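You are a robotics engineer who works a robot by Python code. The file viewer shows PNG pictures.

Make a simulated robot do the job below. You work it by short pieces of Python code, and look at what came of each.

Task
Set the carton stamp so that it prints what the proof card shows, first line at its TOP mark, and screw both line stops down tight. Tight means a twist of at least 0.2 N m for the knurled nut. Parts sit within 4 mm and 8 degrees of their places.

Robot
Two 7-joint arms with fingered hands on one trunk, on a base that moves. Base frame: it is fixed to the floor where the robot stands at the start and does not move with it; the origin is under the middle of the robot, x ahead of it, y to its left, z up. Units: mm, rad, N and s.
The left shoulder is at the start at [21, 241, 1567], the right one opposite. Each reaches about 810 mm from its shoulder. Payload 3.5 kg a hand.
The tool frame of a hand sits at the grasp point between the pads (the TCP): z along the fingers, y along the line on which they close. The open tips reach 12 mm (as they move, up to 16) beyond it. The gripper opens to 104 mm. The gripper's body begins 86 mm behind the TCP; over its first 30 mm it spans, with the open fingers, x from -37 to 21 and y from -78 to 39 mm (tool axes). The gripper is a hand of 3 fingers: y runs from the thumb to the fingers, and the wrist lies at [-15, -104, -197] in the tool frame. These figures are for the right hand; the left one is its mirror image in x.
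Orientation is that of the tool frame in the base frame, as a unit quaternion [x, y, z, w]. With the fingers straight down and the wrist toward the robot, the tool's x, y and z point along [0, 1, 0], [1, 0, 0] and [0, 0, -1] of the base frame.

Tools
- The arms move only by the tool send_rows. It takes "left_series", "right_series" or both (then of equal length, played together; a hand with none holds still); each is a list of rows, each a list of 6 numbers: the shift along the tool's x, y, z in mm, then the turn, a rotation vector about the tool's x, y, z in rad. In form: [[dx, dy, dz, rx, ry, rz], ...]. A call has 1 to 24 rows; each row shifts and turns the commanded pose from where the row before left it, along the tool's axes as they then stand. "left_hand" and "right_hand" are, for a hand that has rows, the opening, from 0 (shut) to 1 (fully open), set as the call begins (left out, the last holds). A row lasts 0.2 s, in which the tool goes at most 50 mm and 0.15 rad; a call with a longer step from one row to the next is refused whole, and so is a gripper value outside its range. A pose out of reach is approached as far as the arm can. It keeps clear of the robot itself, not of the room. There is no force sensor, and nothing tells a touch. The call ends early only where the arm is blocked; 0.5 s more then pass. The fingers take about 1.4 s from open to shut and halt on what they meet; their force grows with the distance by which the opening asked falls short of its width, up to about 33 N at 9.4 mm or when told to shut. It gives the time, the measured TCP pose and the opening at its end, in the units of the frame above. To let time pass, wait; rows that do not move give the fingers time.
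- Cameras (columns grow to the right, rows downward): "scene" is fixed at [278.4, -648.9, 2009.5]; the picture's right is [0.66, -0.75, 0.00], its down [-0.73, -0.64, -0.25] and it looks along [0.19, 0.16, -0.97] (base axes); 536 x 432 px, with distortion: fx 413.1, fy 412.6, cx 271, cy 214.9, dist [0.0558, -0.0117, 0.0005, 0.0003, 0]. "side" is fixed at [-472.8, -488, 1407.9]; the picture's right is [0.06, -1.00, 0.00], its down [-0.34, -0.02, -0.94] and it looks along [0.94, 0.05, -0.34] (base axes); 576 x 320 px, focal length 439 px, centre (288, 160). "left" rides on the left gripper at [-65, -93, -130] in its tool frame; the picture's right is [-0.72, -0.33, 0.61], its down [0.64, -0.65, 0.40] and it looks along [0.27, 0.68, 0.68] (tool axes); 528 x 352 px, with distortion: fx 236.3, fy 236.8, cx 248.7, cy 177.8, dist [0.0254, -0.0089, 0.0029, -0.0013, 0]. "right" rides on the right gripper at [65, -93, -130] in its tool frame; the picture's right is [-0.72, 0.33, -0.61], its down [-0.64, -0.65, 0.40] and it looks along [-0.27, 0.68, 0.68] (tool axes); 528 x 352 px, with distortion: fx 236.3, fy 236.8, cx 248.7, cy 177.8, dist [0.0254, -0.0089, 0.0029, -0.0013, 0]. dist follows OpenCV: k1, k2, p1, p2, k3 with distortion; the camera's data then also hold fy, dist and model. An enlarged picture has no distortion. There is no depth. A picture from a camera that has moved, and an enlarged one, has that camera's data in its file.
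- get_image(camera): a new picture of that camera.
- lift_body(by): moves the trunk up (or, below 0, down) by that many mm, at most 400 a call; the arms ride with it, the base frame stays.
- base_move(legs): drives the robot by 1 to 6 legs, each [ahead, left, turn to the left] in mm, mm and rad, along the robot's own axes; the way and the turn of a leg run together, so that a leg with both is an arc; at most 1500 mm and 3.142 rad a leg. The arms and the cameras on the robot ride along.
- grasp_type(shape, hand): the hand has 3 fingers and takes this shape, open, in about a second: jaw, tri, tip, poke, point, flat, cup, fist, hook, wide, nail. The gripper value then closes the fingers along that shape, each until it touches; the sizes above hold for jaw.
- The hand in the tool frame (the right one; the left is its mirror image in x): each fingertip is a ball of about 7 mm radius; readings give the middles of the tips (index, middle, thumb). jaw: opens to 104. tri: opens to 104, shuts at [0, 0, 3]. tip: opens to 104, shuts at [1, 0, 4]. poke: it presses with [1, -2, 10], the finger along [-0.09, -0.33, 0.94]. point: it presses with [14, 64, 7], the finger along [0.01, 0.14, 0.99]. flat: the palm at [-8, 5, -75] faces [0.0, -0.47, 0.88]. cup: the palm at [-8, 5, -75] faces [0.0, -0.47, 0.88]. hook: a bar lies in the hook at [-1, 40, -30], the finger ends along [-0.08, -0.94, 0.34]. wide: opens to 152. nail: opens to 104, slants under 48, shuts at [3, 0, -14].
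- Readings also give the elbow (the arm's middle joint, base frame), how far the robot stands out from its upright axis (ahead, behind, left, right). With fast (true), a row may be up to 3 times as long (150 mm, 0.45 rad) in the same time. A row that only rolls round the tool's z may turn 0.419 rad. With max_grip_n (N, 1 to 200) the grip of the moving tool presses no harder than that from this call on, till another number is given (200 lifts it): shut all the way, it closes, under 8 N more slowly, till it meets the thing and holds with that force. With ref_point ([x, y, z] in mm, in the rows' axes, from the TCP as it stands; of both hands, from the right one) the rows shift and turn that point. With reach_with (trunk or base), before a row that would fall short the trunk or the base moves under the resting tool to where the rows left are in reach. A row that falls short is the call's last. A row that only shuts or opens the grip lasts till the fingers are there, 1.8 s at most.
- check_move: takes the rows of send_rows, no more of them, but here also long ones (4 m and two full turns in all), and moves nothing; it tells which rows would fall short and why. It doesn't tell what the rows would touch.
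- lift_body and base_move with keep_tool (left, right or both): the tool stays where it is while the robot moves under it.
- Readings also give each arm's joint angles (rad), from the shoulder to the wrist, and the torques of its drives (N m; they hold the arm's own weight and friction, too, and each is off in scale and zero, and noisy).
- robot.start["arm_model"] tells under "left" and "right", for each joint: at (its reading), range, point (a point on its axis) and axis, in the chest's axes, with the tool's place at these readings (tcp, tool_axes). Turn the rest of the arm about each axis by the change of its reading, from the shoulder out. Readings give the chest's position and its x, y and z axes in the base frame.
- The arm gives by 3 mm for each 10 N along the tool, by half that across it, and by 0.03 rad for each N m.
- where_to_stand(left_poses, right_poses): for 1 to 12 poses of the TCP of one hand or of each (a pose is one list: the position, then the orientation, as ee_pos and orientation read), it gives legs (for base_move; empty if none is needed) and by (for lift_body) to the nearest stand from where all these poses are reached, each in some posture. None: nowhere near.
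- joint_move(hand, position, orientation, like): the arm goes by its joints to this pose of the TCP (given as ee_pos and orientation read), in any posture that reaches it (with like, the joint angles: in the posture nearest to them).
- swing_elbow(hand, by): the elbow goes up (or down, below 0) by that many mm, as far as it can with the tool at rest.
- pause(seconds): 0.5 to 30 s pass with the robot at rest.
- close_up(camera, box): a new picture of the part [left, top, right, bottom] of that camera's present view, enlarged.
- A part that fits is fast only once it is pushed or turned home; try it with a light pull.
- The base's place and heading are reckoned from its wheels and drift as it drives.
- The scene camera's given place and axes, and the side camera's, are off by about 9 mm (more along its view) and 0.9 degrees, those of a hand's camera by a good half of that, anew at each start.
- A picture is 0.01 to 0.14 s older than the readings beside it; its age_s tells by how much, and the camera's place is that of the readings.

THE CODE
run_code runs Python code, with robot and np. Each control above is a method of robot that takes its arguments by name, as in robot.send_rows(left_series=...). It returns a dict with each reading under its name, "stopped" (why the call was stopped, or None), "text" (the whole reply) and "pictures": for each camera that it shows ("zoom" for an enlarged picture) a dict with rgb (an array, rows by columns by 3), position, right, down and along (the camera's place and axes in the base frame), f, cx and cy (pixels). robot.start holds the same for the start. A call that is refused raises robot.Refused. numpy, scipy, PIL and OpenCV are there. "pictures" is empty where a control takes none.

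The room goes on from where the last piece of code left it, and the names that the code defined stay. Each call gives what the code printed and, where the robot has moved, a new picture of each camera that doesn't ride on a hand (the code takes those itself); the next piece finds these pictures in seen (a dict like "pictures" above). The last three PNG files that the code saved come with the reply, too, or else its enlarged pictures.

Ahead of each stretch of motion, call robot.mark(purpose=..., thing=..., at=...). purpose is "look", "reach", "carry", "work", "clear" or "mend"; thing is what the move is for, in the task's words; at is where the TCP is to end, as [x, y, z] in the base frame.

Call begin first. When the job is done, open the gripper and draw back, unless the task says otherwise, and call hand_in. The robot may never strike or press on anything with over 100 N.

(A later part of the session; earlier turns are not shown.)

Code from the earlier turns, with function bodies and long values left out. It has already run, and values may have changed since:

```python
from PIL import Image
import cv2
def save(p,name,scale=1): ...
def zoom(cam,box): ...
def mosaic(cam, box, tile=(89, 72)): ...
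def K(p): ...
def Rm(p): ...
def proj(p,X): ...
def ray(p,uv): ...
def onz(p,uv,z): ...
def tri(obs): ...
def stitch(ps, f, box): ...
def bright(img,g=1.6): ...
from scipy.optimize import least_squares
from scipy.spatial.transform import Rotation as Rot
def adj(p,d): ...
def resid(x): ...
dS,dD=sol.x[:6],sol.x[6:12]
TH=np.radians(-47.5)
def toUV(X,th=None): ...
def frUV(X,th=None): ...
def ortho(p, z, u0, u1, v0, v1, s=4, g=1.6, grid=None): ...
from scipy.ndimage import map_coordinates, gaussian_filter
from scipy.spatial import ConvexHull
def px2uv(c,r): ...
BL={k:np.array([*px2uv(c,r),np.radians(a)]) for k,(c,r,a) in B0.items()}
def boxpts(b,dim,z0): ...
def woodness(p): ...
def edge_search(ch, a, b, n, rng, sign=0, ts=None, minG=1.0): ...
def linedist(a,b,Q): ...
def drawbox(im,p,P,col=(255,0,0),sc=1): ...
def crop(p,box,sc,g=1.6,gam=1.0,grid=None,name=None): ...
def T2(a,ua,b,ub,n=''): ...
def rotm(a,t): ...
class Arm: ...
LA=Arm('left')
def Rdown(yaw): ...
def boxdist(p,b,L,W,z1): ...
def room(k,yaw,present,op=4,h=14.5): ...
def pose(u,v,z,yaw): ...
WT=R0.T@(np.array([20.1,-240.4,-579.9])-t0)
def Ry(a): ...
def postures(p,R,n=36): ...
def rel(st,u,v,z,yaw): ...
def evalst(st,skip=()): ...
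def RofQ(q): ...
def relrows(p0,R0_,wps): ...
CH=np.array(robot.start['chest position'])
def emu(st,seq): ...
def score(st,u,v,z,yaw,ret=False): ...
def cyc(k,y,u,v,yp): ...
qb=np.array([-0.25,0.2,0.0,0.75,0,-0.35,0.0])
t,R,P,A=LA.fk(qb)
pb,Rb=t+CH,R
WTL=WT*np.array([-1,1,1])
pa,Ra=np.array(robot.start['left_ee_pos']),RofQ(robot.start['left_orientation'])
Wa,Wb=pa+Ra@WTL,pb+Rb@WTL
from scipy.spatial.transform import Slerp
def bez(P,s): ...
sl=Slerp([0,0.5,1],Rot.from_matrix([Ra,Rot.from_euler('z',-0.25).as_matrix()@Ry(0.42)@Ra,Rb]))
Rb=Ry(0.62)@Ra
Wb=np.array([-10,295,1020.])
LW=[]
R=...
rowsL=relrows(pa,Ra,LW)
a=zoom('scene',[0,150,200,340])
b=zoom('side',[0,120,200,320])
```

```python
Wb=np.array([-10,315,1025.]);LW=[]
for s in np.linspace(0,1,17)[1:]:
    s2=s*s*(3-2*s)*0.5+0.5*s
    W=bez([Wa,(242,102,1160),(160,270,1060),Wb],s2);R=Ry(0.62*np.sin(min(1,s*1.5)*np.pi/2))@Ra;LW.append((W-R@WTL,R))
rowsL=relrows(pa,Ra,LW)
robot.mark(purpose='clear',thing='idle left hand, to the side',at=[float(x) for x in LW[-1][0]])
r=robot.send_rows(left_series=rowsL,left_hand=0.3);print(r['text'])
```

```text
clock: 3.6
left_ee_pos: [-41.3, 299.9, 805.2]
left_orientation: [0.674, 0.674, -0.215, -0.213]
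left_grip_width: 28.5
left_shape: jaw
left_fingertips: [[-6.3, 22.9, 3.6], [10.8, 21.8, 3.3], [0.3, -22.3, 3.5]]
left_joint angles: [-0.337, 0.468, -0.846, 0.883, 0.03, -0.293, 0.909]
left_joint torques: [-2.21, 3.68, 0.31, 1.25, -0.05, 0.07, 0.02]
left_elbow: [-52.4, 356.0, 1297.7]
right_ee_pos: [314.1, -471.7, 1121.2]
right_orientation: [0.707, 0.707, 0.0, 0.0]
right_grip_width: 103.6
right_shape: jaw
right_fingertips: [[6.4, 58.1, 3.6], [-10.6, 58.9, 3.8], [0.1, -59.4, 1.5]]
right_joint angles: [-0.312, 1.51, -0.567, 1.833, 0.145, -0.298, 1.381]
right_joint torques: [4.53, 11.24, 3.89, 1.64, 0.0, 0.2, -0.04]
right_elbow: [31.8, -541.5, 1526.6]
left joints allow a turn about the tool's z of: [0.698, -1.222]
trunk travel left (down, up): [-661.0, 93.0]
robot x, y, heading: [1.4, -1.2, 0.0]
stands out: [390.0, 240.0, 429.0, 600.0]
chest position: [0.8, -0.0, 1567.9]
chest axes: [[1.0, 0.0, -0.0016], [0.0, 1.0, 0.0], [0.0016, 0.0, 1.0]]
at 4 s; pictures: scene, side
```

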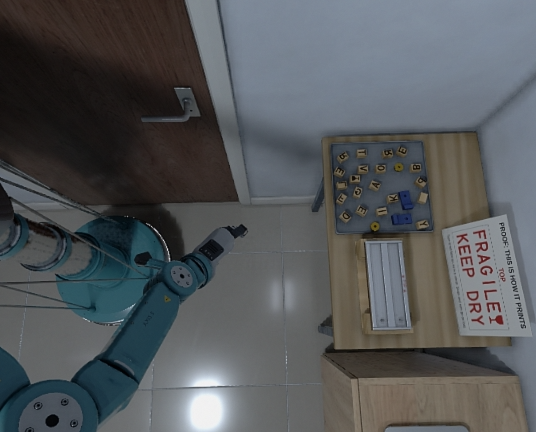

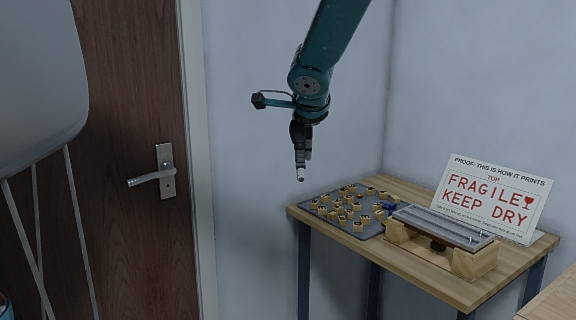

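```python
th=np.radians(75)+TH
T=frUV([540,25,0])[:2]-np.array([1.4,-1.2])
V=np.array([[np.sin(th)/th,-(1-np.cos(th))/th],[(1-np.cos(th))/th,np.sin(th)/th]])
al=np.linalg.solve(V,T);print(al,th)
robot.mark(purpose='reach',thing='type in the tray',at=[float(x) for x in frUV([1077,206,1121])])
r=robot.base_move(legs=[[float(al[0]),float(al[1]),float(th)]]);print(r['text'])
H0=robot.get_image(camera='right')['pictures']['right'];save(H0,'a.png',2);LAST=r
```

```text
[ 283.28881105 -464.35369647] 0.4799655442984406
clock: 7.2
left_ee_pos: [204.5, -130.6, 803.3]
left_orientation: [0.497, 0.813, -0.258, -0.158]
left_grip_width: 28.5
left_shape: jaw
left_fingertips: [[-6.3, 22.9, 3.6], [10.8, 21.8, 3.3], [0.3, -22.3, 3.5]]
left_joint angles: [-0.335, 0.466, -0.848, 0.88, 0.031, -0.295, 0.909]
left_joint torques: [-1.99, 4.17, 0.27, 0.94, 0.04, 0.07, 0.0]
left_elbow: [163.5, -86.2, 1297.2]
right_ee_pos: [873.8, -654.9, 1121.2]
right_orientation: [0.521, 0.854, 0.0, 0.001]
right_grip_width: 103.6
right_shape: jaw
right_fingertips: [[6.4, 58.1, 3.6], [-10.6, 58.9, 3.8], [0.1, -59.4, 1.5]]
right_joint angles: [-0.312, 1.51, -0.567, 1.833, 0.145, -0.3, 1.381]
right_joint torques: [4.04, 10.86, 4.07, 1.5, 0.08, 0.3, -0.07]
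right_elbow: [656.4, -844.9, 1528.3]
trunk travel left (down, up): [-662.0, 92.0]
robot x, y, heading: [380.7, -378.8, 0.472]
stands out: [391.0, 240.0, 428.0, 601.0]
chest position: [378.8, -379.1, 1568.1]
chest axes: [[0.8894, 0.4571, -0.0023], [-0.4571, 0.8894, 0.0006], [0.0023, 0.0005, 1.0]]
at 7 s; pictures: scene, side, a.png
```

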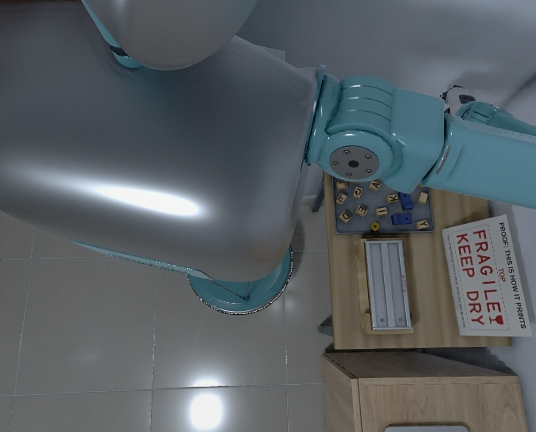

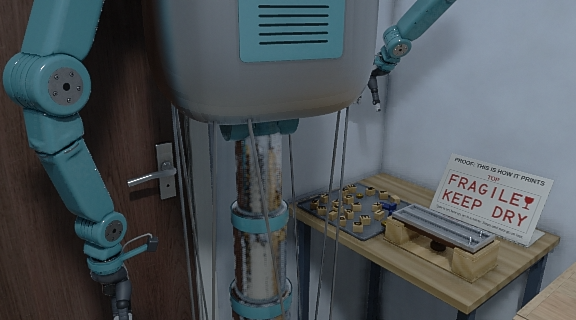

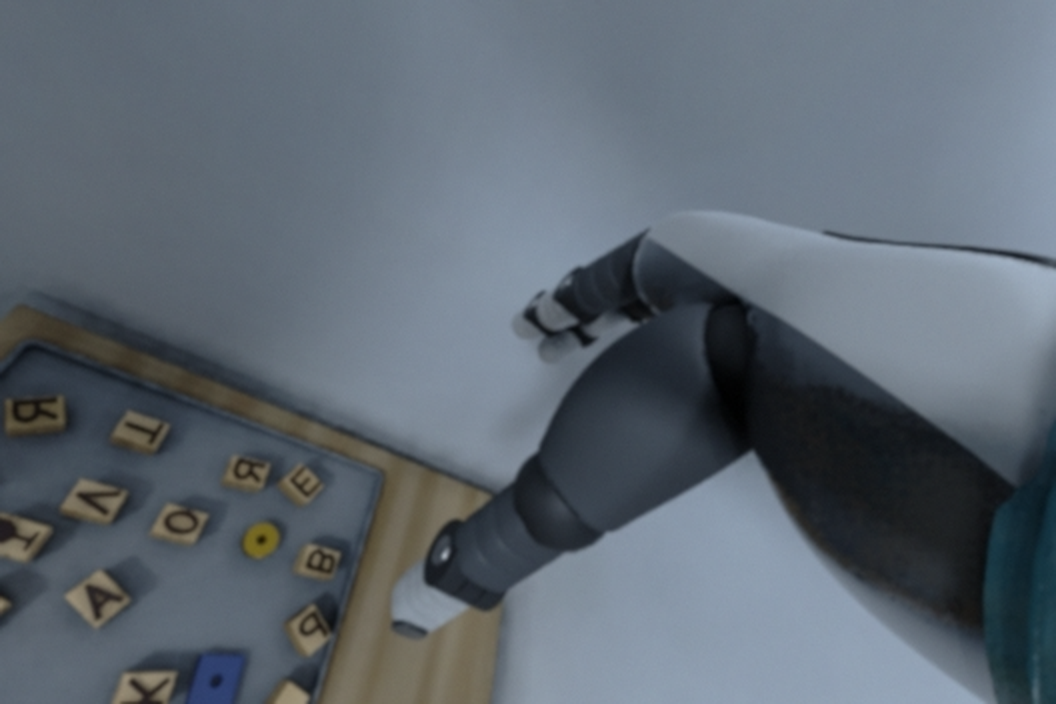

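```python
VIEWS=[]
def tool(r): return np.array(r['right_ee_pos'],float),RofQ(r['right_orientation'])
def hview(box,z=3,name=None,g=1.5):
    # stitched enlarged hand-camera view of box (native px)
    l,t,r_,b=box;w,h=528/z,352/z;ps=[]
    nx=max(1,int(np.ceil((r_-l-w)/(w*0.85)))+1);ny=max(1,int(np.ceil((b-t-h)/(h*0.85)))+1)
    for y in (np.linspace(t,b-h,ny) if ny>1 else [(t+b-h)/2]):
        for x in (np.linspace(l,r_-w,nx) if nx>1 else [(l+r_-w)/2]):
            x=min(max(x,0),528-w);y=min(max(y,0),352-h)
            ps.append(zoom('right',[int(x),int(y),int(x+w),int(y+h)]))
    q=stitch(ps,236.3*z,[(l-248.7)*z,(t-177.8)*z,(r_-248.7)*z,(b-177.8)*z])
    q['tool']=tool(LAST);q['tips']=np.array(LAST['right_fingertips']);q['q']=np.array(LAST['right_joint angles'])
    if name: Image.fromarray(bright(q['rgb'],g)).save(name)
    return q
print(LAST['right_ee_pos'],LAST['right_orientation'])
VIEWS.append(hview([0,160,230,352],3,'a.png'))
r=robot.lift_body(by=-108);LAST=r;print(r['text'])
VIEWS.append(hview([0,130,300,352],3,'b.png'))
```

```text
[873.8, -654.9, 1121.2] [0.521, 0.854, 0.0, 0.001]
clock: 9.1
left_ee_pos: [203.4, -130.3, 695.4]
left_orientation: [0.497, 0.813, -0.258, -0.158]
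left_grip_width: 28.5
left_shape: jaw
left_fingertips: [[-6.3, 22.9, 3.6], [10.8, 21.8, 3.3], [0.3, -22.3, 3.5]]
left_joint angles: [-0.414, 0.384, -0.569, 0.885, 0.159, -0.304, 0.522]
left_joint torques: [-2.19, 2.97, -0.05, 0.61, 0.05, 0.24, 0.0]
left_elbow: [157.1, -108.9, 1186.3]
right_ee_pos: [871.9, -655.2, 1013.1]
right_orientation: [0.52, 0.854, 0.001, 0.0]
right_grip_width: 103.6
right_shape: jaw
right_fingertips: [[6.4, 58.1, 3.6], [-10.6, 58.9, 3.8], [0.1, -59.4, 1.5]]
right_joint angles: [-0.422, 1.515, -0.457, 1.843, 0.115, -0.298, 1.41]
right_joint torques: [4.69, 10.21, 4.05, 0.95, 0.11, 0.22, -0.06]
right_elbow: [658.7, -845.8, 1419.8]
trunk travel left (down, up): [-554.0, 200.0]
robot x, y, heading: [380.8, -378.9, 0.472]
stands out: [390.0, 240.0, 409.0, 601.0]
chest position: [382.2, -376.5, 1461.1]
chest axes: [[0.8893, 0.4571, -0.0113], [-0.4571, 0.8894, 0.0001], [0.0101, 0.0051, 0.9999]]
at 9 s; pictures: scene, side, a.png, b.png
```

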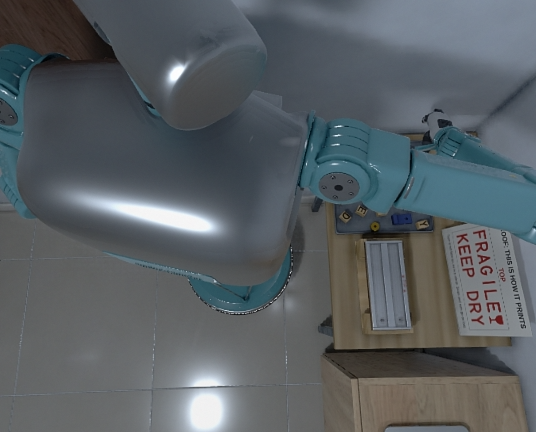

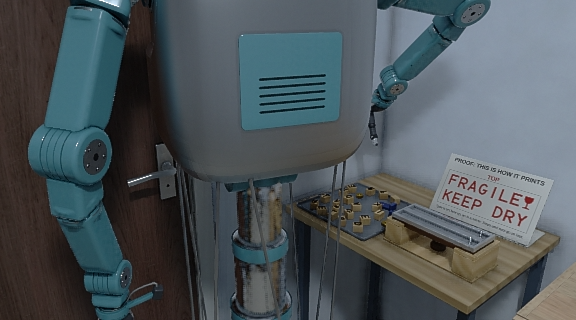

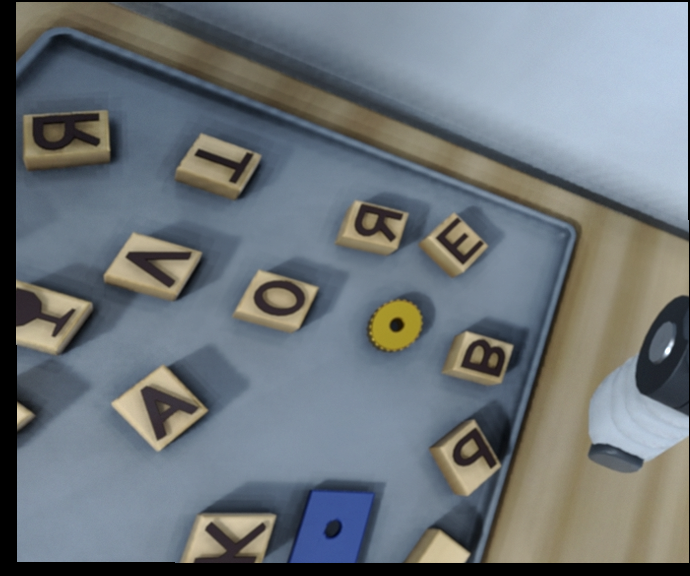

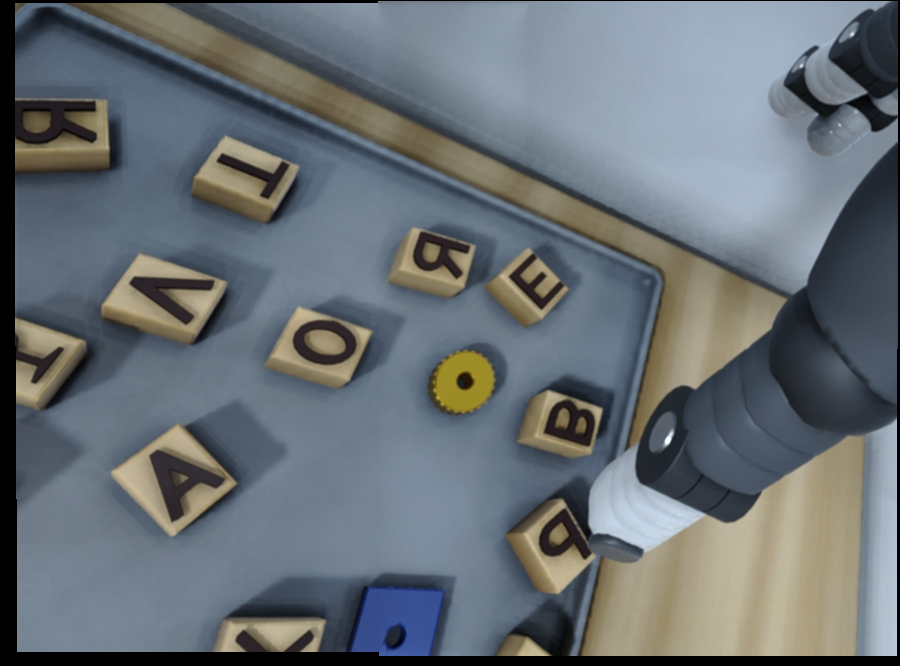

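```python
ZT=796.8;DIM=np.array([28,20,20.3])
def cam2model(p,G):
    # G: pose of model in base: X_base = c + t + Rot(w)(frUV(X)-c). returns camera in frUV(model) coordinates
    c=frUV([1000,50,830.]);R=Rot.from_rotvec(G[3:]).as_matrix()
    q=dict(p);q['position']=c+R.T@(np.array(p['position'])-c-G[:3])
    M=Rm(p);u,s,vt=np.linalg.svd(M);M=u@vt
    q['right'],q['down'],q['along']=(R.T@M.T).T
    return q
def corr(p,C):
    q=dict(p);M=Rm(p);u,s,vt=np.linalg.svd(M);M=u@vt
    q['position']=np.array(p['position'])+M.T@C[:3]
    q['right'],q['down'],q['along']=(M.T@Rot.from_rotvec(C[3:]).as_matrix()).T
    return q
def wood2(p,s=1.0):
    im=gaussian_filter(np.asarray(p['rgb']).astype(float),(s,s,0));return im[...,0]-im[...,2]
def sil_obs(q,ch,keys,rng):
    obs=[]
    for k in keys:
        P=frUV(boxpts(BL[k],DIM,ZT))
        if ((P-q['position'])@q['along']).min()<30: continue
        uv=proj(q,P)
        if uv[:,0].max()<0 or uv[:,1].max()<0 or uv[:,0].min()>ch.shape[1] or uv[:,1].min()>ch.shape[0]: continue
        h=ConvexHull(uv).vertices
        for i,j in zip(h,np.roll(h,-1)):
            if np.linalg.norm(uv[i]-uv[j])<10: continue
            Q=edge_search(ch,uv[i],uv[j],6,rng,-1,minG=2.5)
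            if len(Q): obs.append((P[i],P[j],Q))
    return obs
def sil_res(q,obs):
    A=proj(q,[o[0] for o in obs]);B=proj(q,[o[1] for o in obs])
    return np.concatenate([linedist(a,b,o[2]) for a,b,o in zip(A,B,obs)])
def pnp_tray(q0,keys,rngs=(14,8,4,3),free=6):
    ch=wood2(q0);q=q0
    for rng in rngs:
        obs=sil_obs(q,ch,keys,rng)
        s=least_squares(lambda d:np.r_[sil_res(adj(q,np.r_[d[:3],d[3:6]/300]),obs)-d[6],d[:6]*0.05,d[6]],np.zeros(7),loss='cauchy',f_scale=max(0.5,rng/6))
        q=adj(q,np.r_[s.x[:3],s.x[3:6]/300])
    return q,obs,np.median(np.abs(s.fun)),len(s.fun),s.x[6]
def overlay(q,keys,name,g=1.5):
    im=bright(q['rgb'],g).copy()
    for k in keys:
        P=frUV(boxpts(BL[k],DIM,ZT))
        if ((P-q['position'])@q['along']).min()>30: drawbox(im,q,P)
    Image.fromarray(im).save(name)
PRES=list(BL)
for v,uv in zip(VIEWS,[(279,298),(323,343)]):
    X=onz(v,uv,819)[0];d=frUV([*BL['O'][:2],819])-X;print('shift',d.round(1))
    q,obs,m,n,bias=pnp_tray(adj(v,np.r_[d,0,0,0]),PRES);v['fit']=q;v['obs']=obs
    print(m,n,bias,(q['position']-v['position']).round(2),Rot.from_matrix(Rm(q).T@Rm(v)).as_rotvec().round(4))
overlay(VIEWS[1]['fit'],PRES,'a.png')
```

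```text
shift [-0.7 -3.4  0. ]
0.21452396831992537 348 0.2169609593748446 [ 0.68 -2.2  -9.43] [-0.0015 -0.      0.0009]
shift [-1.  -3.7  0. ]
0.2516520579773518 352 0.2415354842199952 [ 1.34 -3.01 -9.51] [0.0003 0.0026 0.002 ]
at 9 s; pictures: a.png
```

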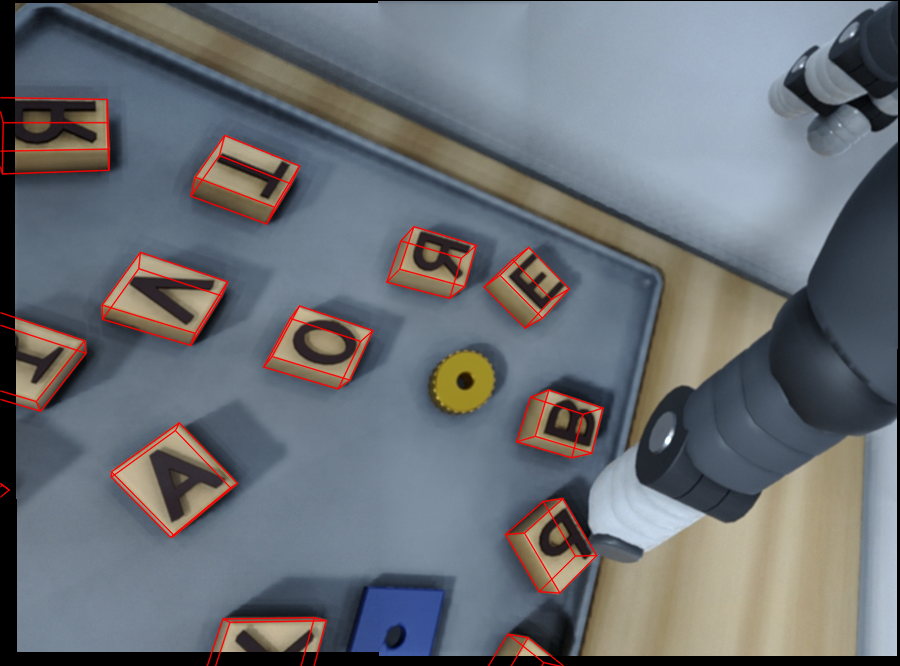

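```python
G=np.array([-1,2.5,9.5,0,0,0.]);C=np.zeros(6)
CC=frUV([1000,50,830.])
def m2b(u,v,z,yaw=0):
    R=Rot.from_rotvec(G[3:]).as_matrix()
    return CC+G[:3]+R@(frUV([u,v,z])-CC),Rdown(np.radians(yaw)+TH+G[5])
def b2m(p,R=None):
    Rg=Rot.from_rotvec(G[3:]).as_matrix();X=toUV(CC+Rg.T@(np.array(p)-CC-G[:3]))
    if R is None: return X
    return np.r_[X,np.degrees(np.arctan2(R[1,1],R[0,1])-TH-G[5])]
CMD=list(tool(LAST));YAW=[b2m(*CMD)[3]]
def here():
    h=b2m(*CMD);h[3]=YAW[0];return h
def sample(ctrl,vmax=40,wmax=0.14,ease=0.5,nmin=1):
    # bezier through control points (u,v,z,yaw)
    ss=np.linspace(0,1,401);P=np.array([bez(ctrl,s) for s in ss])
    d=np.maximum(np.linalg.norm(np.diff(P[:,:3],axis=0),axis=1)/vmax,np.abs(np.radians(np.diff(P[:,3])))/wmax)
    L=np.r_[0,np.cumsum(d)];n=max(nmin,int(np.ceil(L[-1]-1e-6)))
    return [bez(ctrl,np.interp(L[-1]*(i+1)/n,L,ss)) for i in range(n)]
def mkrows(wps): return relrows(CMD[0],CMD[1],[m2b(*w) for w in wps])
def check(wps):
    rows=[];k=int(np.ceil(len(wps)/24))
    w=wps[::-1][::k][::-1]
    return robot.check_move(right_series=mkrows(w))['text'].split('\n')[0]
LOG=[]
def go(wps,hand=None,grip=None,quiet=False,chk=True,**kw):
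    global LAST
    if chk:
        t=check(wps)
        if not t.startswith('every'): print('NOT SENT:',t);raise RuntimeError('reach')
    nch=int(np.ceil(len(wps)/24));ch=[wps[i*24:(i+1)*24] for i in range(nch)]
    for i,w in enumerate(ch):
        a=dict(right_series=mkrows(w),**kw)
        if hand is not None and i==0: a['right_hand']=float(hand)
        if grip is not None and i==0: a['max_grip_n']=float(grip)
        r=robot.send_rows(**a);LAST=r;CMD[:]=m2b(*w[-1]);YAW[0]=w[-1][3]
        if r['stopped'] or 'short' in r['text']: print(r['text']);raise RuntimeError('stopped')
    p,R=tool(r);e=p-CMD[0];er=Rot.from_matrix(R@CMD[1].T).as_rotvec()
    LOG.append((np.array(wps[-1]),e,er,r))
    if not quiet: print('t',r['clock'],'at',b2m(p,R).round(1),'err',toUV(e).round(1),toUV(er).round(4),'w',r['right_grip_width'],r['right_fingertips'],'q',np.round(r['right_joint angles'],2),'elb',toUV(r['right_elbow']).round(0))
    return r
def mark(purpose,thing,w): robot.mark(purpose=purpose,thing=thing,at=[float(round(x,1)) for x in m2b(*w[:3])[0]])
print(here())
g=BL['glass'];mark('reach','type block: glass',[*g[:2],ZT+18])
r=go(sample([here(),np.array([990,180,950,30.])]),hand=0.345)
VIEWS.append(hview([0,60,330,352],3,'a.png'))
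```

```text
[1074.62999665  199.23370775 1003.6          74.82553764]
t 10.8 at [992.3 180.8 949.6  29.7] err [ 2.3  0.8 -0.4] [ 0.0018 -0.0022 -0.0056] w 35.4 [[6.4, 21.6, 4.3], [-10.9, 24.2, 3.8], [0.8, -23.0, 2.3]] q [-0.35  0.95 -0.47  2.02 -0.1  -1.22  1.72] elb [ 991. -120. 1278.]
at 11 s; pictures: scene, side, a.png
```

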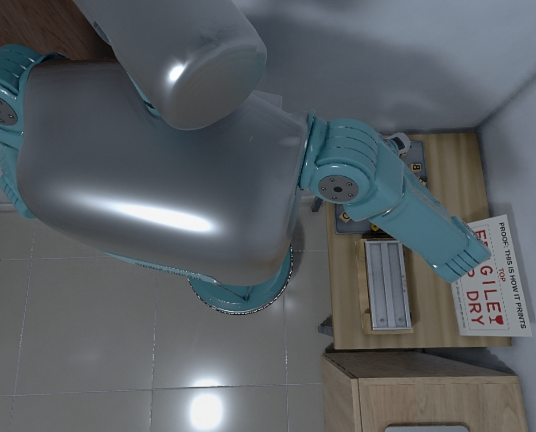

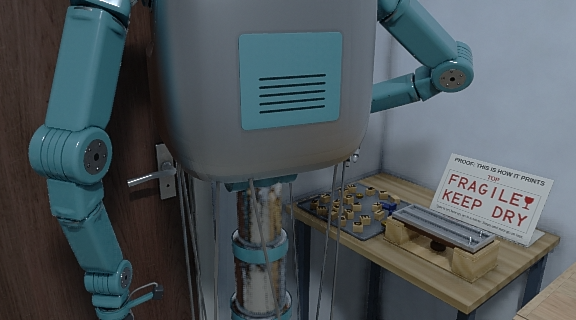

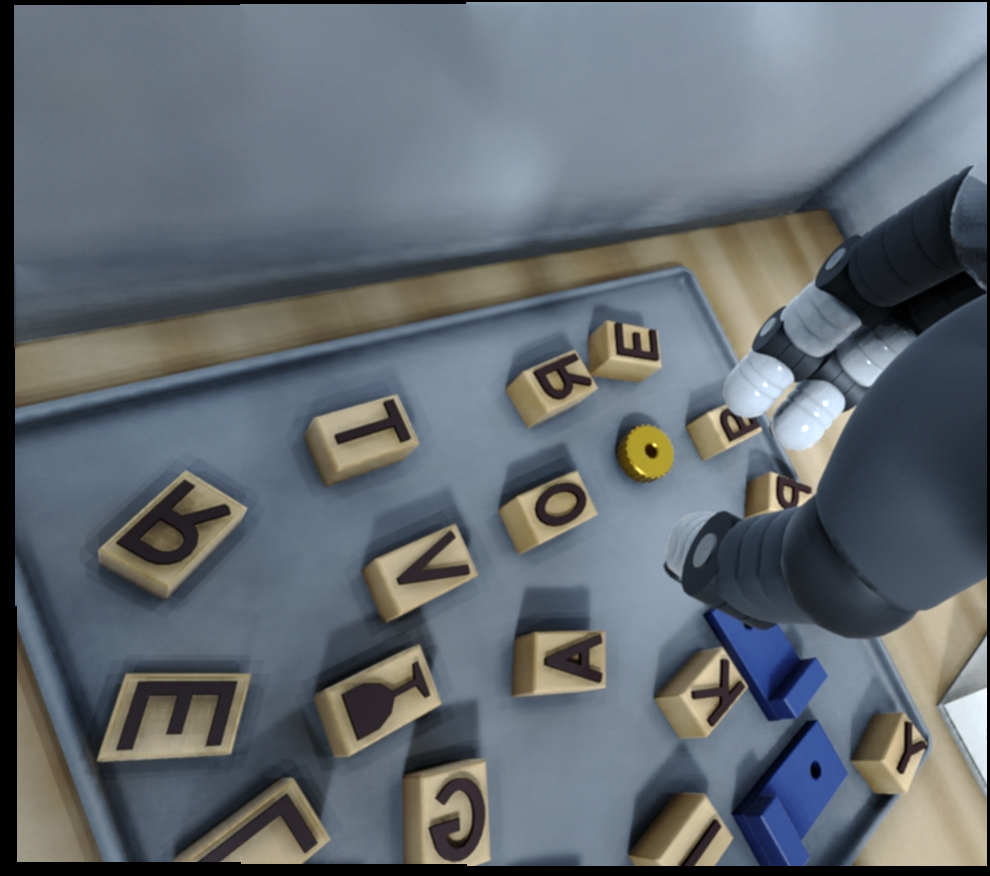

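```python
v=VIEWS[-1]
q,obs,m,n,bias=pnp_tray(cam2model(corr(v,C),G),PRES);v['fit']=q;v['obs']=obs
print(m,n,bias,(q['position']-v['position']).round(2),Rot.from_matrix(Rm(q).T@Rm(v)).as_rotvec().round(4))
h=here()
r=go(sample([h,np.array([945,180,905,0.]),np.array([g[0],g[1]+2,ZT+18+42,-3.3])]))
VIEWS.append(hview([0,60,330,352],3,'a.png'));v=VIEWS[-1]
q,obs,m,n,bias=pnp_tray(cam2model(corr(v,C),G),PRES);v['fit']=q;v['obs']=obs
print(m,n,bias,(q['position']-v['position']).round(2),Rot.from_matrix(Rm(q).T@Rm(v)).as_rotvec().round(4))
sd=zoom('side',[295,165,391,218]);sda=adj(sd,dD);Image.fromarray(bright(sd['rgb'],1.8)).resize((1152,640),Image.LANCZOS).save('b.png')
```

```text
0.17928435605405096 504 0.33769849324137863 [ 2.76 -0.03 -8.61] [0.01   0.0104 0.003 ]
t 12.4 at [938.2 180.5 854.4  -3.2] err [ 1.7  2.  -2.4] [0.0016 0.0037 0.0011] w 33.6 [[6.6, 24.3, 3.7], [-10.9, 24.2, 3.8], [0.1, -25.0, 3.4]] q [-0.17  0.46 -0.52  1.61 -0.3  -1.46  2.02] elb [ 882.  -77. 1182.]
0.32623146405013387 497 0.3238501985845119 [ 4.06  4.26 -9.02] [0.01   0.0048 0.0027]
at 12 s; pictures: scene, side, a.png, b.png
```

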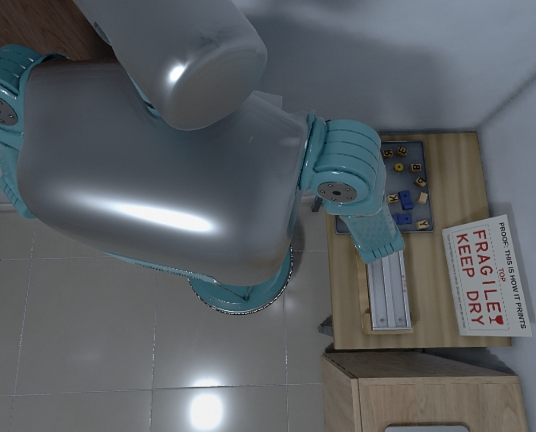

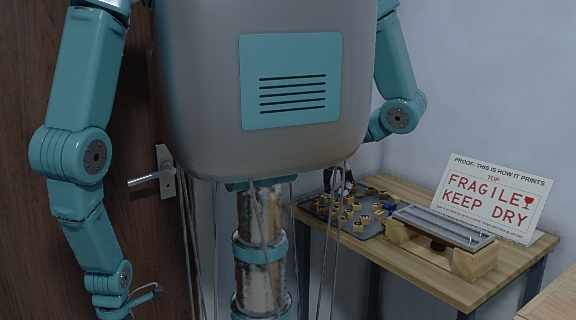

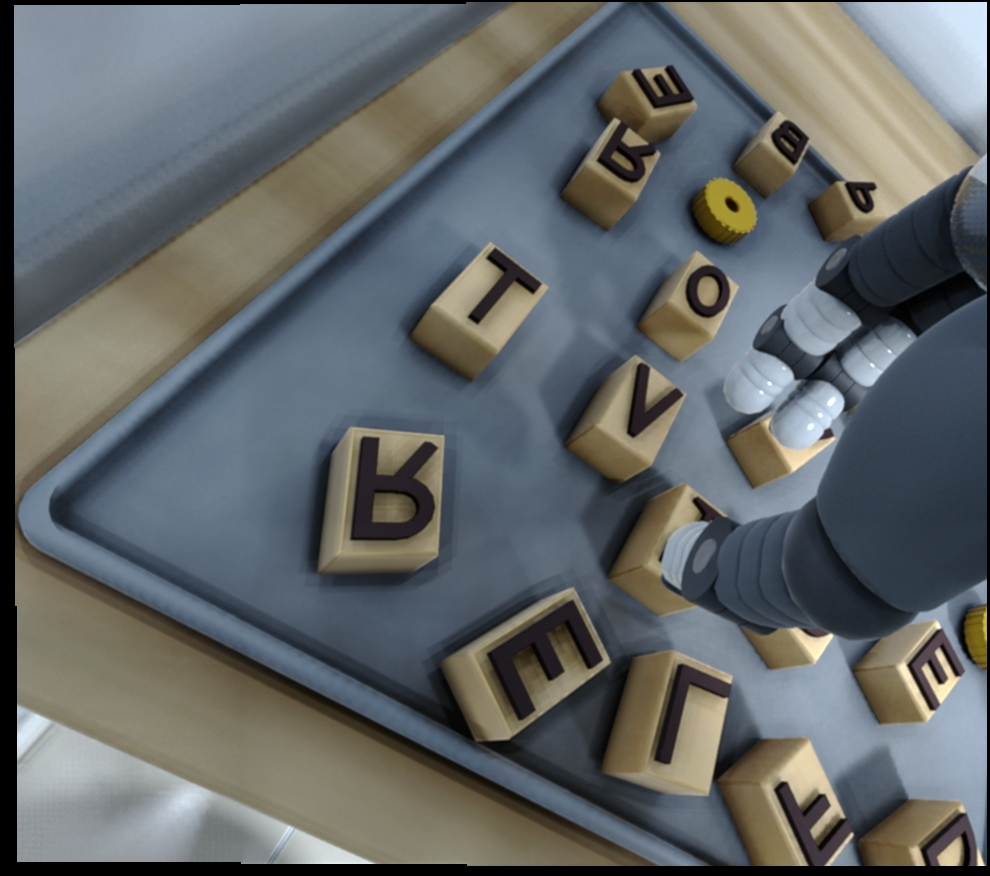

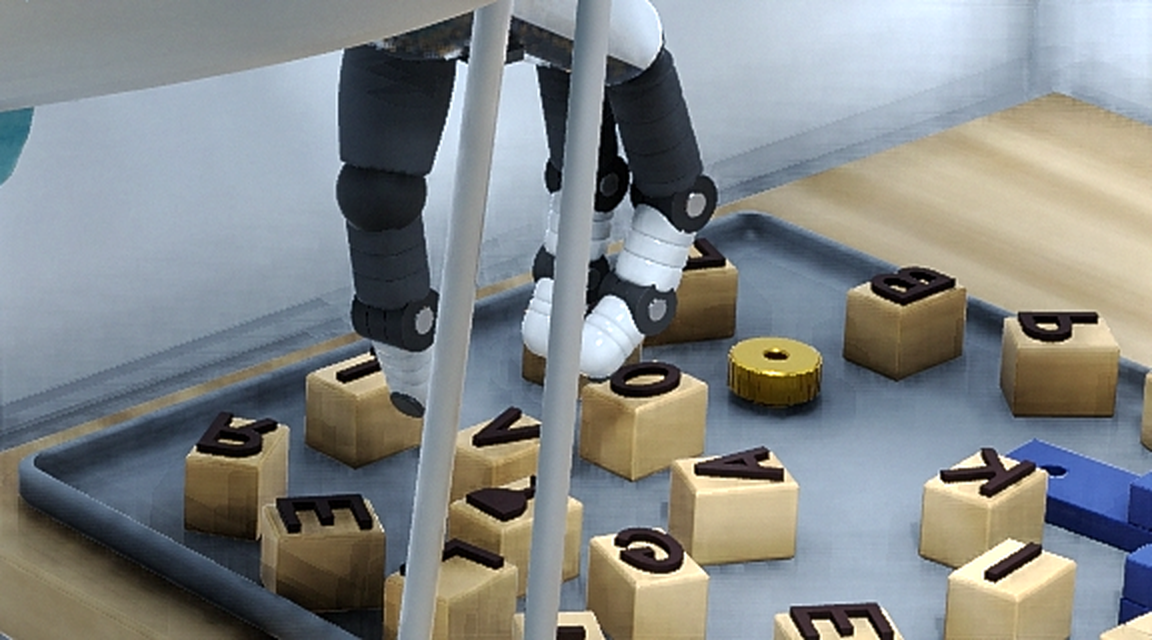

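```python
def drawtips(q,p,R,tips,im,r=7,col=(255,0,0)):
    for t in tips:
        X=p+R@t;uv=proj(q,X)[0];rad=r*q['f']/((X-q['position'])@q['along'])
        cv2.circle(im,tuple((uv*16).astype(int)),int(rad*16),col,1,cv2.LINE_AA,4)
hz=zoom('right',[205,150,325,270]);hz['tool']=tool(LAST)
hzc=crop(hz,[88,0,440,352],3,1.4)
im=hzc['rgb'].copy();drawtips(hzc,*tool(LAST),np.array(LAST['right_fingertips']),im);Image.fromarray(im).save('a.png')
sdc=crop(sda,[160,110,360,230],5,1.7)
im=sdc['rgb'].copy()
p,R=tool(LAST);pm=frUV(b2m(p));drawtips(sdc,pm,R,np.array(LAST['right_fingertips']),im);Image.fromarray(im).save('b.png')
v1c=crop(VIEWS[1],[720,20,890,190],5,1.4);im=v1c['rgb'].copy();drawtips(v1c,*VIEWS[1]['tool'],VIEWS[1]['tips'],im);Image.fromarray(im).save('c.png')
```

```text
at 12 s; pictures: a.png, b.png, c.png
```

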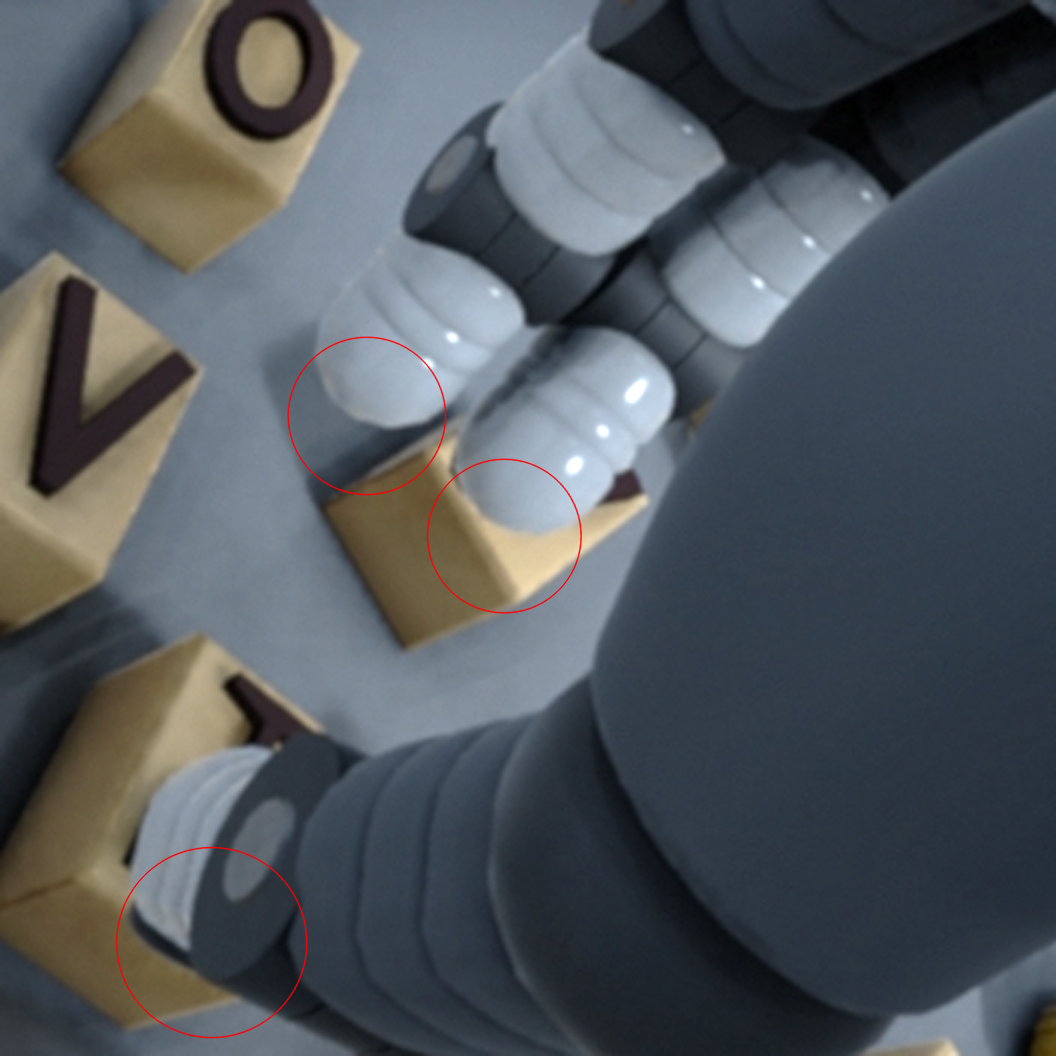

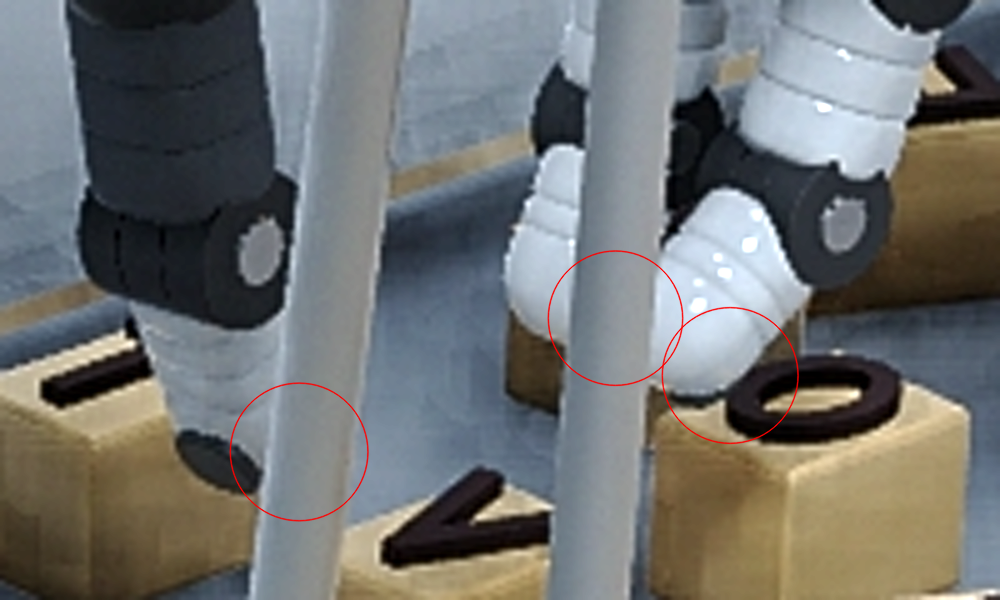

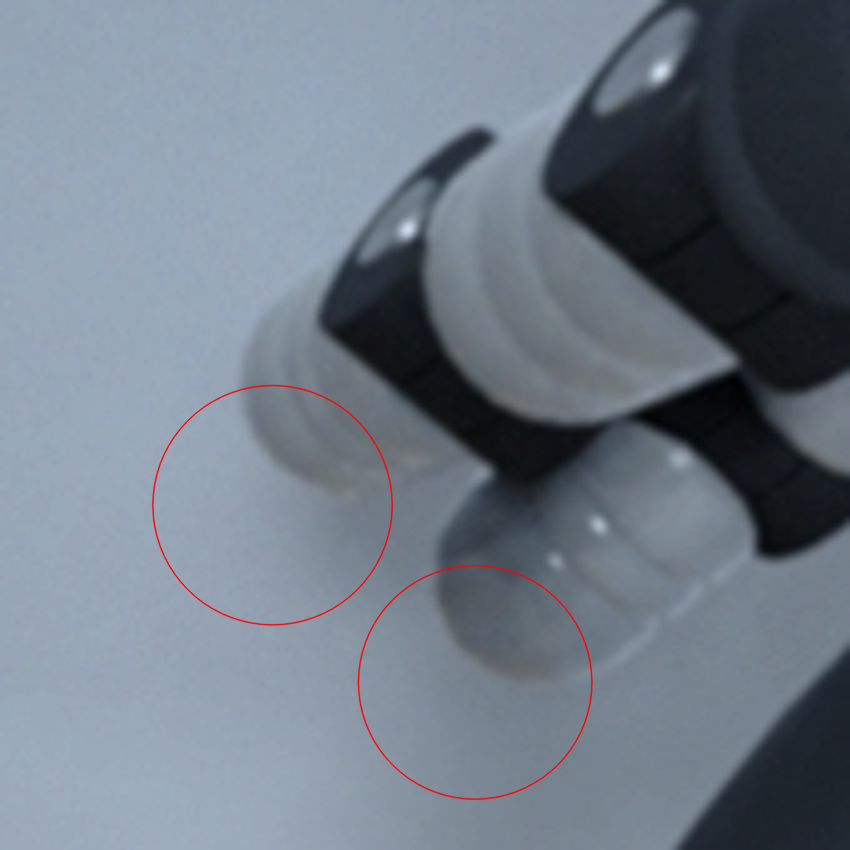

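```python
TIPOBS=[(hzc,tool(LAST),np.array(LAST['right_fingertips'])[0],(394,350)),(hzc,tool(LAST),np.array(LAST['right_fingertips'])[1],(532,457)),
        (v1c,VIEWS[1]['tool'],VIEWS[1]['tips'][0],(357,382)),(v1c,VIEWS[1]['tool'],VIEWS[1]['tips'][1],(549,570))]
SIDEOBS=[(sdc,tool(LAST),np.array(LAST['right_fingertips'])[1],(697,333)),(sdc,tool(LAST),np.array(LAST['right_fingertips'])[0],(571,272))]
def calres(x,wt=1,ws=1):
    G_,C_=x[:6],x[6:12];r=[]
    for v in VIEWS:
        q=cam2model(corr(v,C_),G_);f=v['fit']
        # compare at the scene: pivot 200 mm along the view
        w=Rot.from_matrix(Rm(f).T@Rm(q)).as_rotvec()
        pv=v['tool'][0];Rv=Rm(v);loc=Rv@(pv-v['position'])
        d=(f['position']+Rm(f).T@loc)-(q['position']+Rm(q).T@loc)
        s=v.get('w',1)
        r+=list(s*d/0.6)+list(s*w/0.003)
    for q,(p,R),t,uv in TIPOBS:
        qq=corr(q,C_);X=p+R@t;dist=(X-qq['position'])@qq['along']
        r+=list(wt*(proj(qq,X)[0]-uv)*dist/q['f']/1.0)
    for q,(p,R),t,uv in SIDEOBS:
        Rg=Rot.from_rotvec(G_[3:]).as_matrix();X=CC+Rg.T@(p+R@t-CC-G_[:3]);dist=(X-q['position'])@q['along']
        r+=list(ws*(proj(q,X)[0]-uv)*dist/q['f']/1.0)
    r+=list(C_[:3]/4)+list(C_[3:]/0.008)+list(G_[3:5]/0.005)
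    return np.array(r)
np.set_printoptions(suppress=True,linewidth=160)
Rct=Rm(VIEWS[-1])@VIEWS[-1]['tool'][1]
for wt,ws in ((0,0),(1,0),(1,1)):
    s=least_squares(calres,np.r_[G,C],args=(wt,ws),x_scale=[1,1,1,.003,.003,.003]*2)
    cov=np.linalg.inv(s.jac.T@s.jac)
    print('G',s.x[:6].round(4),'C',s.x[6:].round(4),'C tool',(Rct.T@s.x[6:9]).round(1),'sd',np.sqrt(np.diag(cov))[[0,1,2,6,7,8]].round(1))
    rr=calres(s.x);print(rr[:24].reshape(4,6).round(1),rr[24:32].round(1),rr[32:36].round(1))
```

```text
G [-6.7932 -0.7371  9.8599 -0.0052  0.0036  0.0006] C [-1.9174  2.6108 -3.0004 -0.0058 -0.0055 -0.0058] C tool [ 0.5 -4.4  0.2] sd [1.4 1.5 4.  2.7 1.8 2.8]
[[-0.2  1.   0.9 -0.2 -1.2 -0.4]
 [-0.2 -0.7  0.2  0.4 -0.3 -0. ]
 [ 0.4 -1.1 -0.5  1.3  1.5  0.3]
 [-0.   0.9 -0.6 -0.3  0.3  0.2]] [ 0.4  2.   0.1  3.2 -2.   3.6 -1.7  3. ] [-0.1  1.5  1.2  1.8]
G [-8.0864 -0.9526  7.4509 -0.0042  0.0055 -0.0028] C [-2.9431  4.2605 -1.4564 -0.0089 -0.0057 -0.0033] C tool [-0.2 -4.7  2.5] sd [1.2 1.4 1.  0.8 1.  1.2]
[[-0.7  1.3  0.7  0.2 -1.2 -0.3]
 [-1.1 -0.3  0.   0.8 -0.3  0. ]
 [ 1.  -1.1 -0.4  1.3  1.7  0.4]
 [ 0.8  0.1 -0.3 -0.6  0.8  0.3]] [ 1.5 -0.2  1.3  1.1 -0.9  1.2 -0.4  0.6] [-0.5 -1.1  0.7 -0.8]
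G [-8.2675 -0.7906  8.0142 -0.0041  0.0055 -0.0037] C [-2.7765  4.0251 -1.9103 -0.0095 -0.0055 -0.0027] C tool [-0.1 -4.8  2. ] sd [1.  0.9 0.7 0.7 0.8 0.8]
[[-0.6  1.3  0.8  0.2 -1.2 -0.4]
 [-1.  -0.2  0.1  0.8 -0.4  0. ]
 [ 1.1 -1.2 -0.2  1.3  1.7  0.3]
 [ 0.8 -0.  -0.2 -0.6  0.8  0.2]] [ 1.3 -0.1  1.1  1.1 -1.1  1.3 -0.7  0.8] [-0.4 -0.6  0.8 -0.3]
at 12 s; pictures: none, as the robot has not moved
```

```python
s=least_squares(calres,np.r_[G,C],args=(0.6,0.6),x_scale=[1,1,1,.003,.003,.003]*2)
G[:]=s.x[:6];C[:]=s.x[6:];print(G.round(4),C.round(4))
def orth(M):
    u,s,vt=np.linalg.svd(M);return u@vt
def setCT():
    global RCT,PCT
    RCT=orth(np.mean([Rm(corr(v,C))@v['tool'][1] for v in VIEWS],0))
    PCT=np.mean([v['tool'][1].T@(corr(v,C)['position']-v['tool'][0]) for v in VIEWS],0)
setCT();print(RCT.round(3),PCT.round(1))
def toolfromcam(q):
    R=Rm(q).T@RCT;p=q['position']-R@PCT
    return p,R
def asm(p,R): # frUV(model) pose -> u,v,z,yaw, tilt
    return np.r_[toUV(p),np.degrees(np.arctan2(R[1,1],R[0,1])-TH)]
def wrapd(a): return (a+180)%360-180
OFF=np.zeros(4)   # seen pose minus commanded pose
def setoff(q):
    a=asm(*toolfromcam(q));d=a-here();d[3]=wrapd(d[3]);OFF[:]=d
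    R=toolfromcam(q)[1]
    print('seen tool',a.round(2),'off',d.round(2),'tilt(u,v) deg',np.degrees(toUV(R[:,2])[:2]).round(2));return a
setoff(VIEWS[-1]['fit'])
XG=-2.2;HG=19.2
def grasp_pose(k,yaw):
    b=BL[k];a=np.radians(yaw);x=np.array([-np.sin(a),np.cos(a)])
    return np.r_[b[:2]-XG*x,ZT+HG,yaw]
gp=grasp_pose('glass',np.degrees(BL['glass'][2])-180);print(gp)
h=here();t=gp-OFF
r=go(sample([h,np.r_[t[:2],h[2]-8,t[3]],np.r_[t[:2],h[2]-16,t[3]],t],vmax=12))
VIEWS.append(hview([0,60,330,352],3,'a.png'));v=VIEWS[-1]
q,obs,m,n,bias=pnp_tray(cam2model(corr(v,C),G),PRES,(8,4,3));v['fit']=q;print(m,n);setoff(q)
sd=zoom('side',[295,175,391,228]);sda=adj(sd,dD);Image.fromarray(bright(sd['rgb'],1.8)).resize((1152,640),Image.LANCZOS).save('b.png')
```

```text
[-7.716  -0.7826  7.8454 -0.0046  0.0048 -0.0021] [-2.9725  3.8375 -1.7425 -0.0081 -0.0054 -0.0038]
[[-0.718  0.333 -0.611]
 [-0.642 -0.657  0.396]
 [-0.27   0.677  0.685]] [  65.   -97.4 -127.5]
seen tool [939.33 188.18 857.3   -3.13] off [ 0.97  2.87 -2.06  0.17] tilt(u,v) deg [-0.14  0.32]
[936.64499102 178.65833298 816.          -3.31760951]
t 13.6 at [936.7 178.6 818.1  -3.7] err [1.  2.8 0. ] [ 0.0018 -0.0008 -0.0042] w 33.6 [[6.6, 24.3, 3.7], [-10.9, 24.2, 3.8], [0.1, -25.0, 3.4]] q [-0.14  0.42 -0.56  1.43 -0.34 -1.35  2.09] elb [ 873.  -67. 1178.]
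0.3428964351710938 385
seen tool [935.07 177.5  817.17  -3.68] off [-0.61  1.71 -0.89 -0.19] tilt(u,v) deg [-0.09  0.18]
at 14 s; pictures: scene, side, a.png, b.png
```

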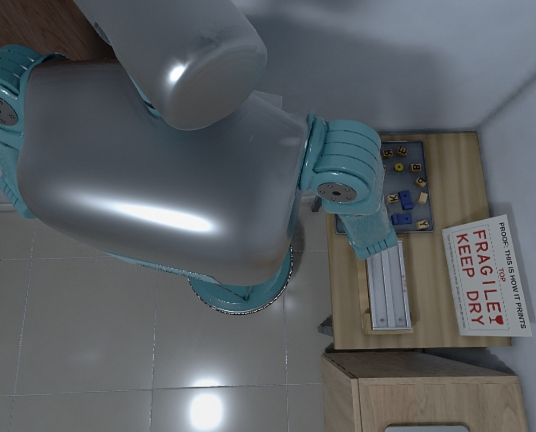

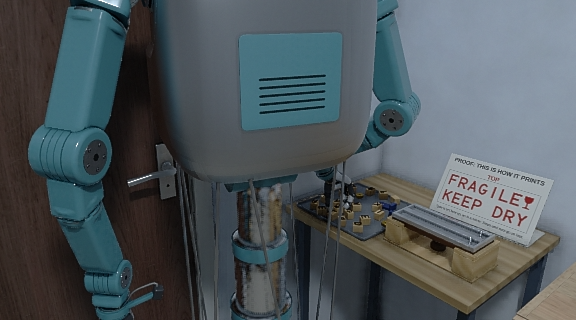

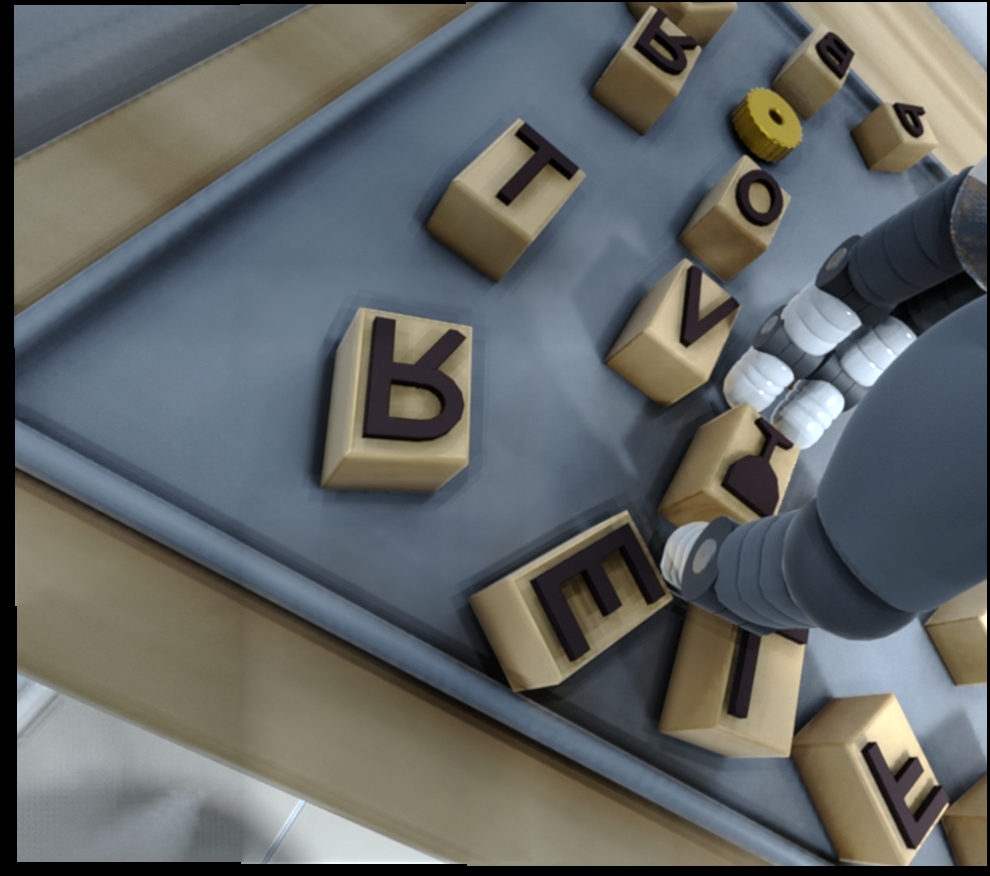

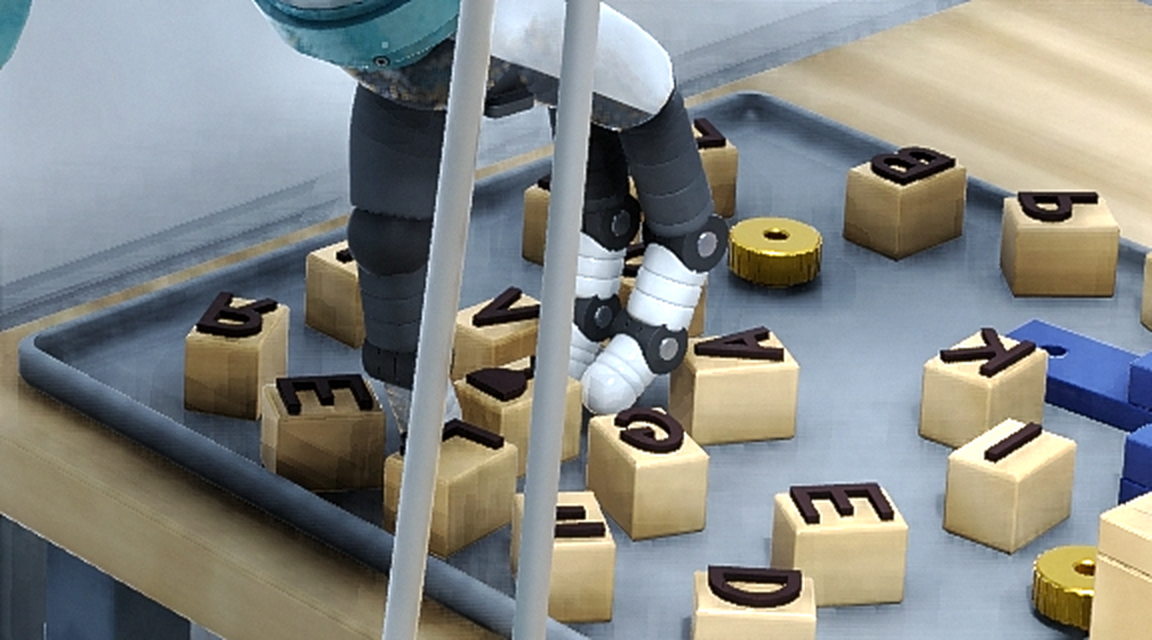

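```python
qc=crop(v['fit'],[300,100,950,860],1.5,1.5)
overlay(qc,PRES,'a.png',1)
sdc2=crop(sda,[160,130,360,250],5,1.7);im=sdc2['rgb'].copy()
pt,Rt=toolfromcam(v['fit']);drawtips(sdc2,pt,Rt,np.array(LAST['right_fingertips']),im)
drawbox(im,sdc2,frUV(boxpts(BL['glass'],DIM,ZT)),(0,255,0));Image.fromarray(im).save('b.png')
for vv in VIEWS:
    p,R=vv['tool'];print((asm(*toolfromcam(vv['fit']))-b2m(p,R)).round(2))
```

```text
[ 0.01 -0.83 -0.48  0.  ]
[ 1.61  1.28 -0.15 -0.05]
[-0.43  1.13  0.43  0.09]
[-0.72  0.84  0.33 -0.01]
[-1.63 -1.09 -0.95  0.05]
at 14 s; pictures: a.png, b.png
```

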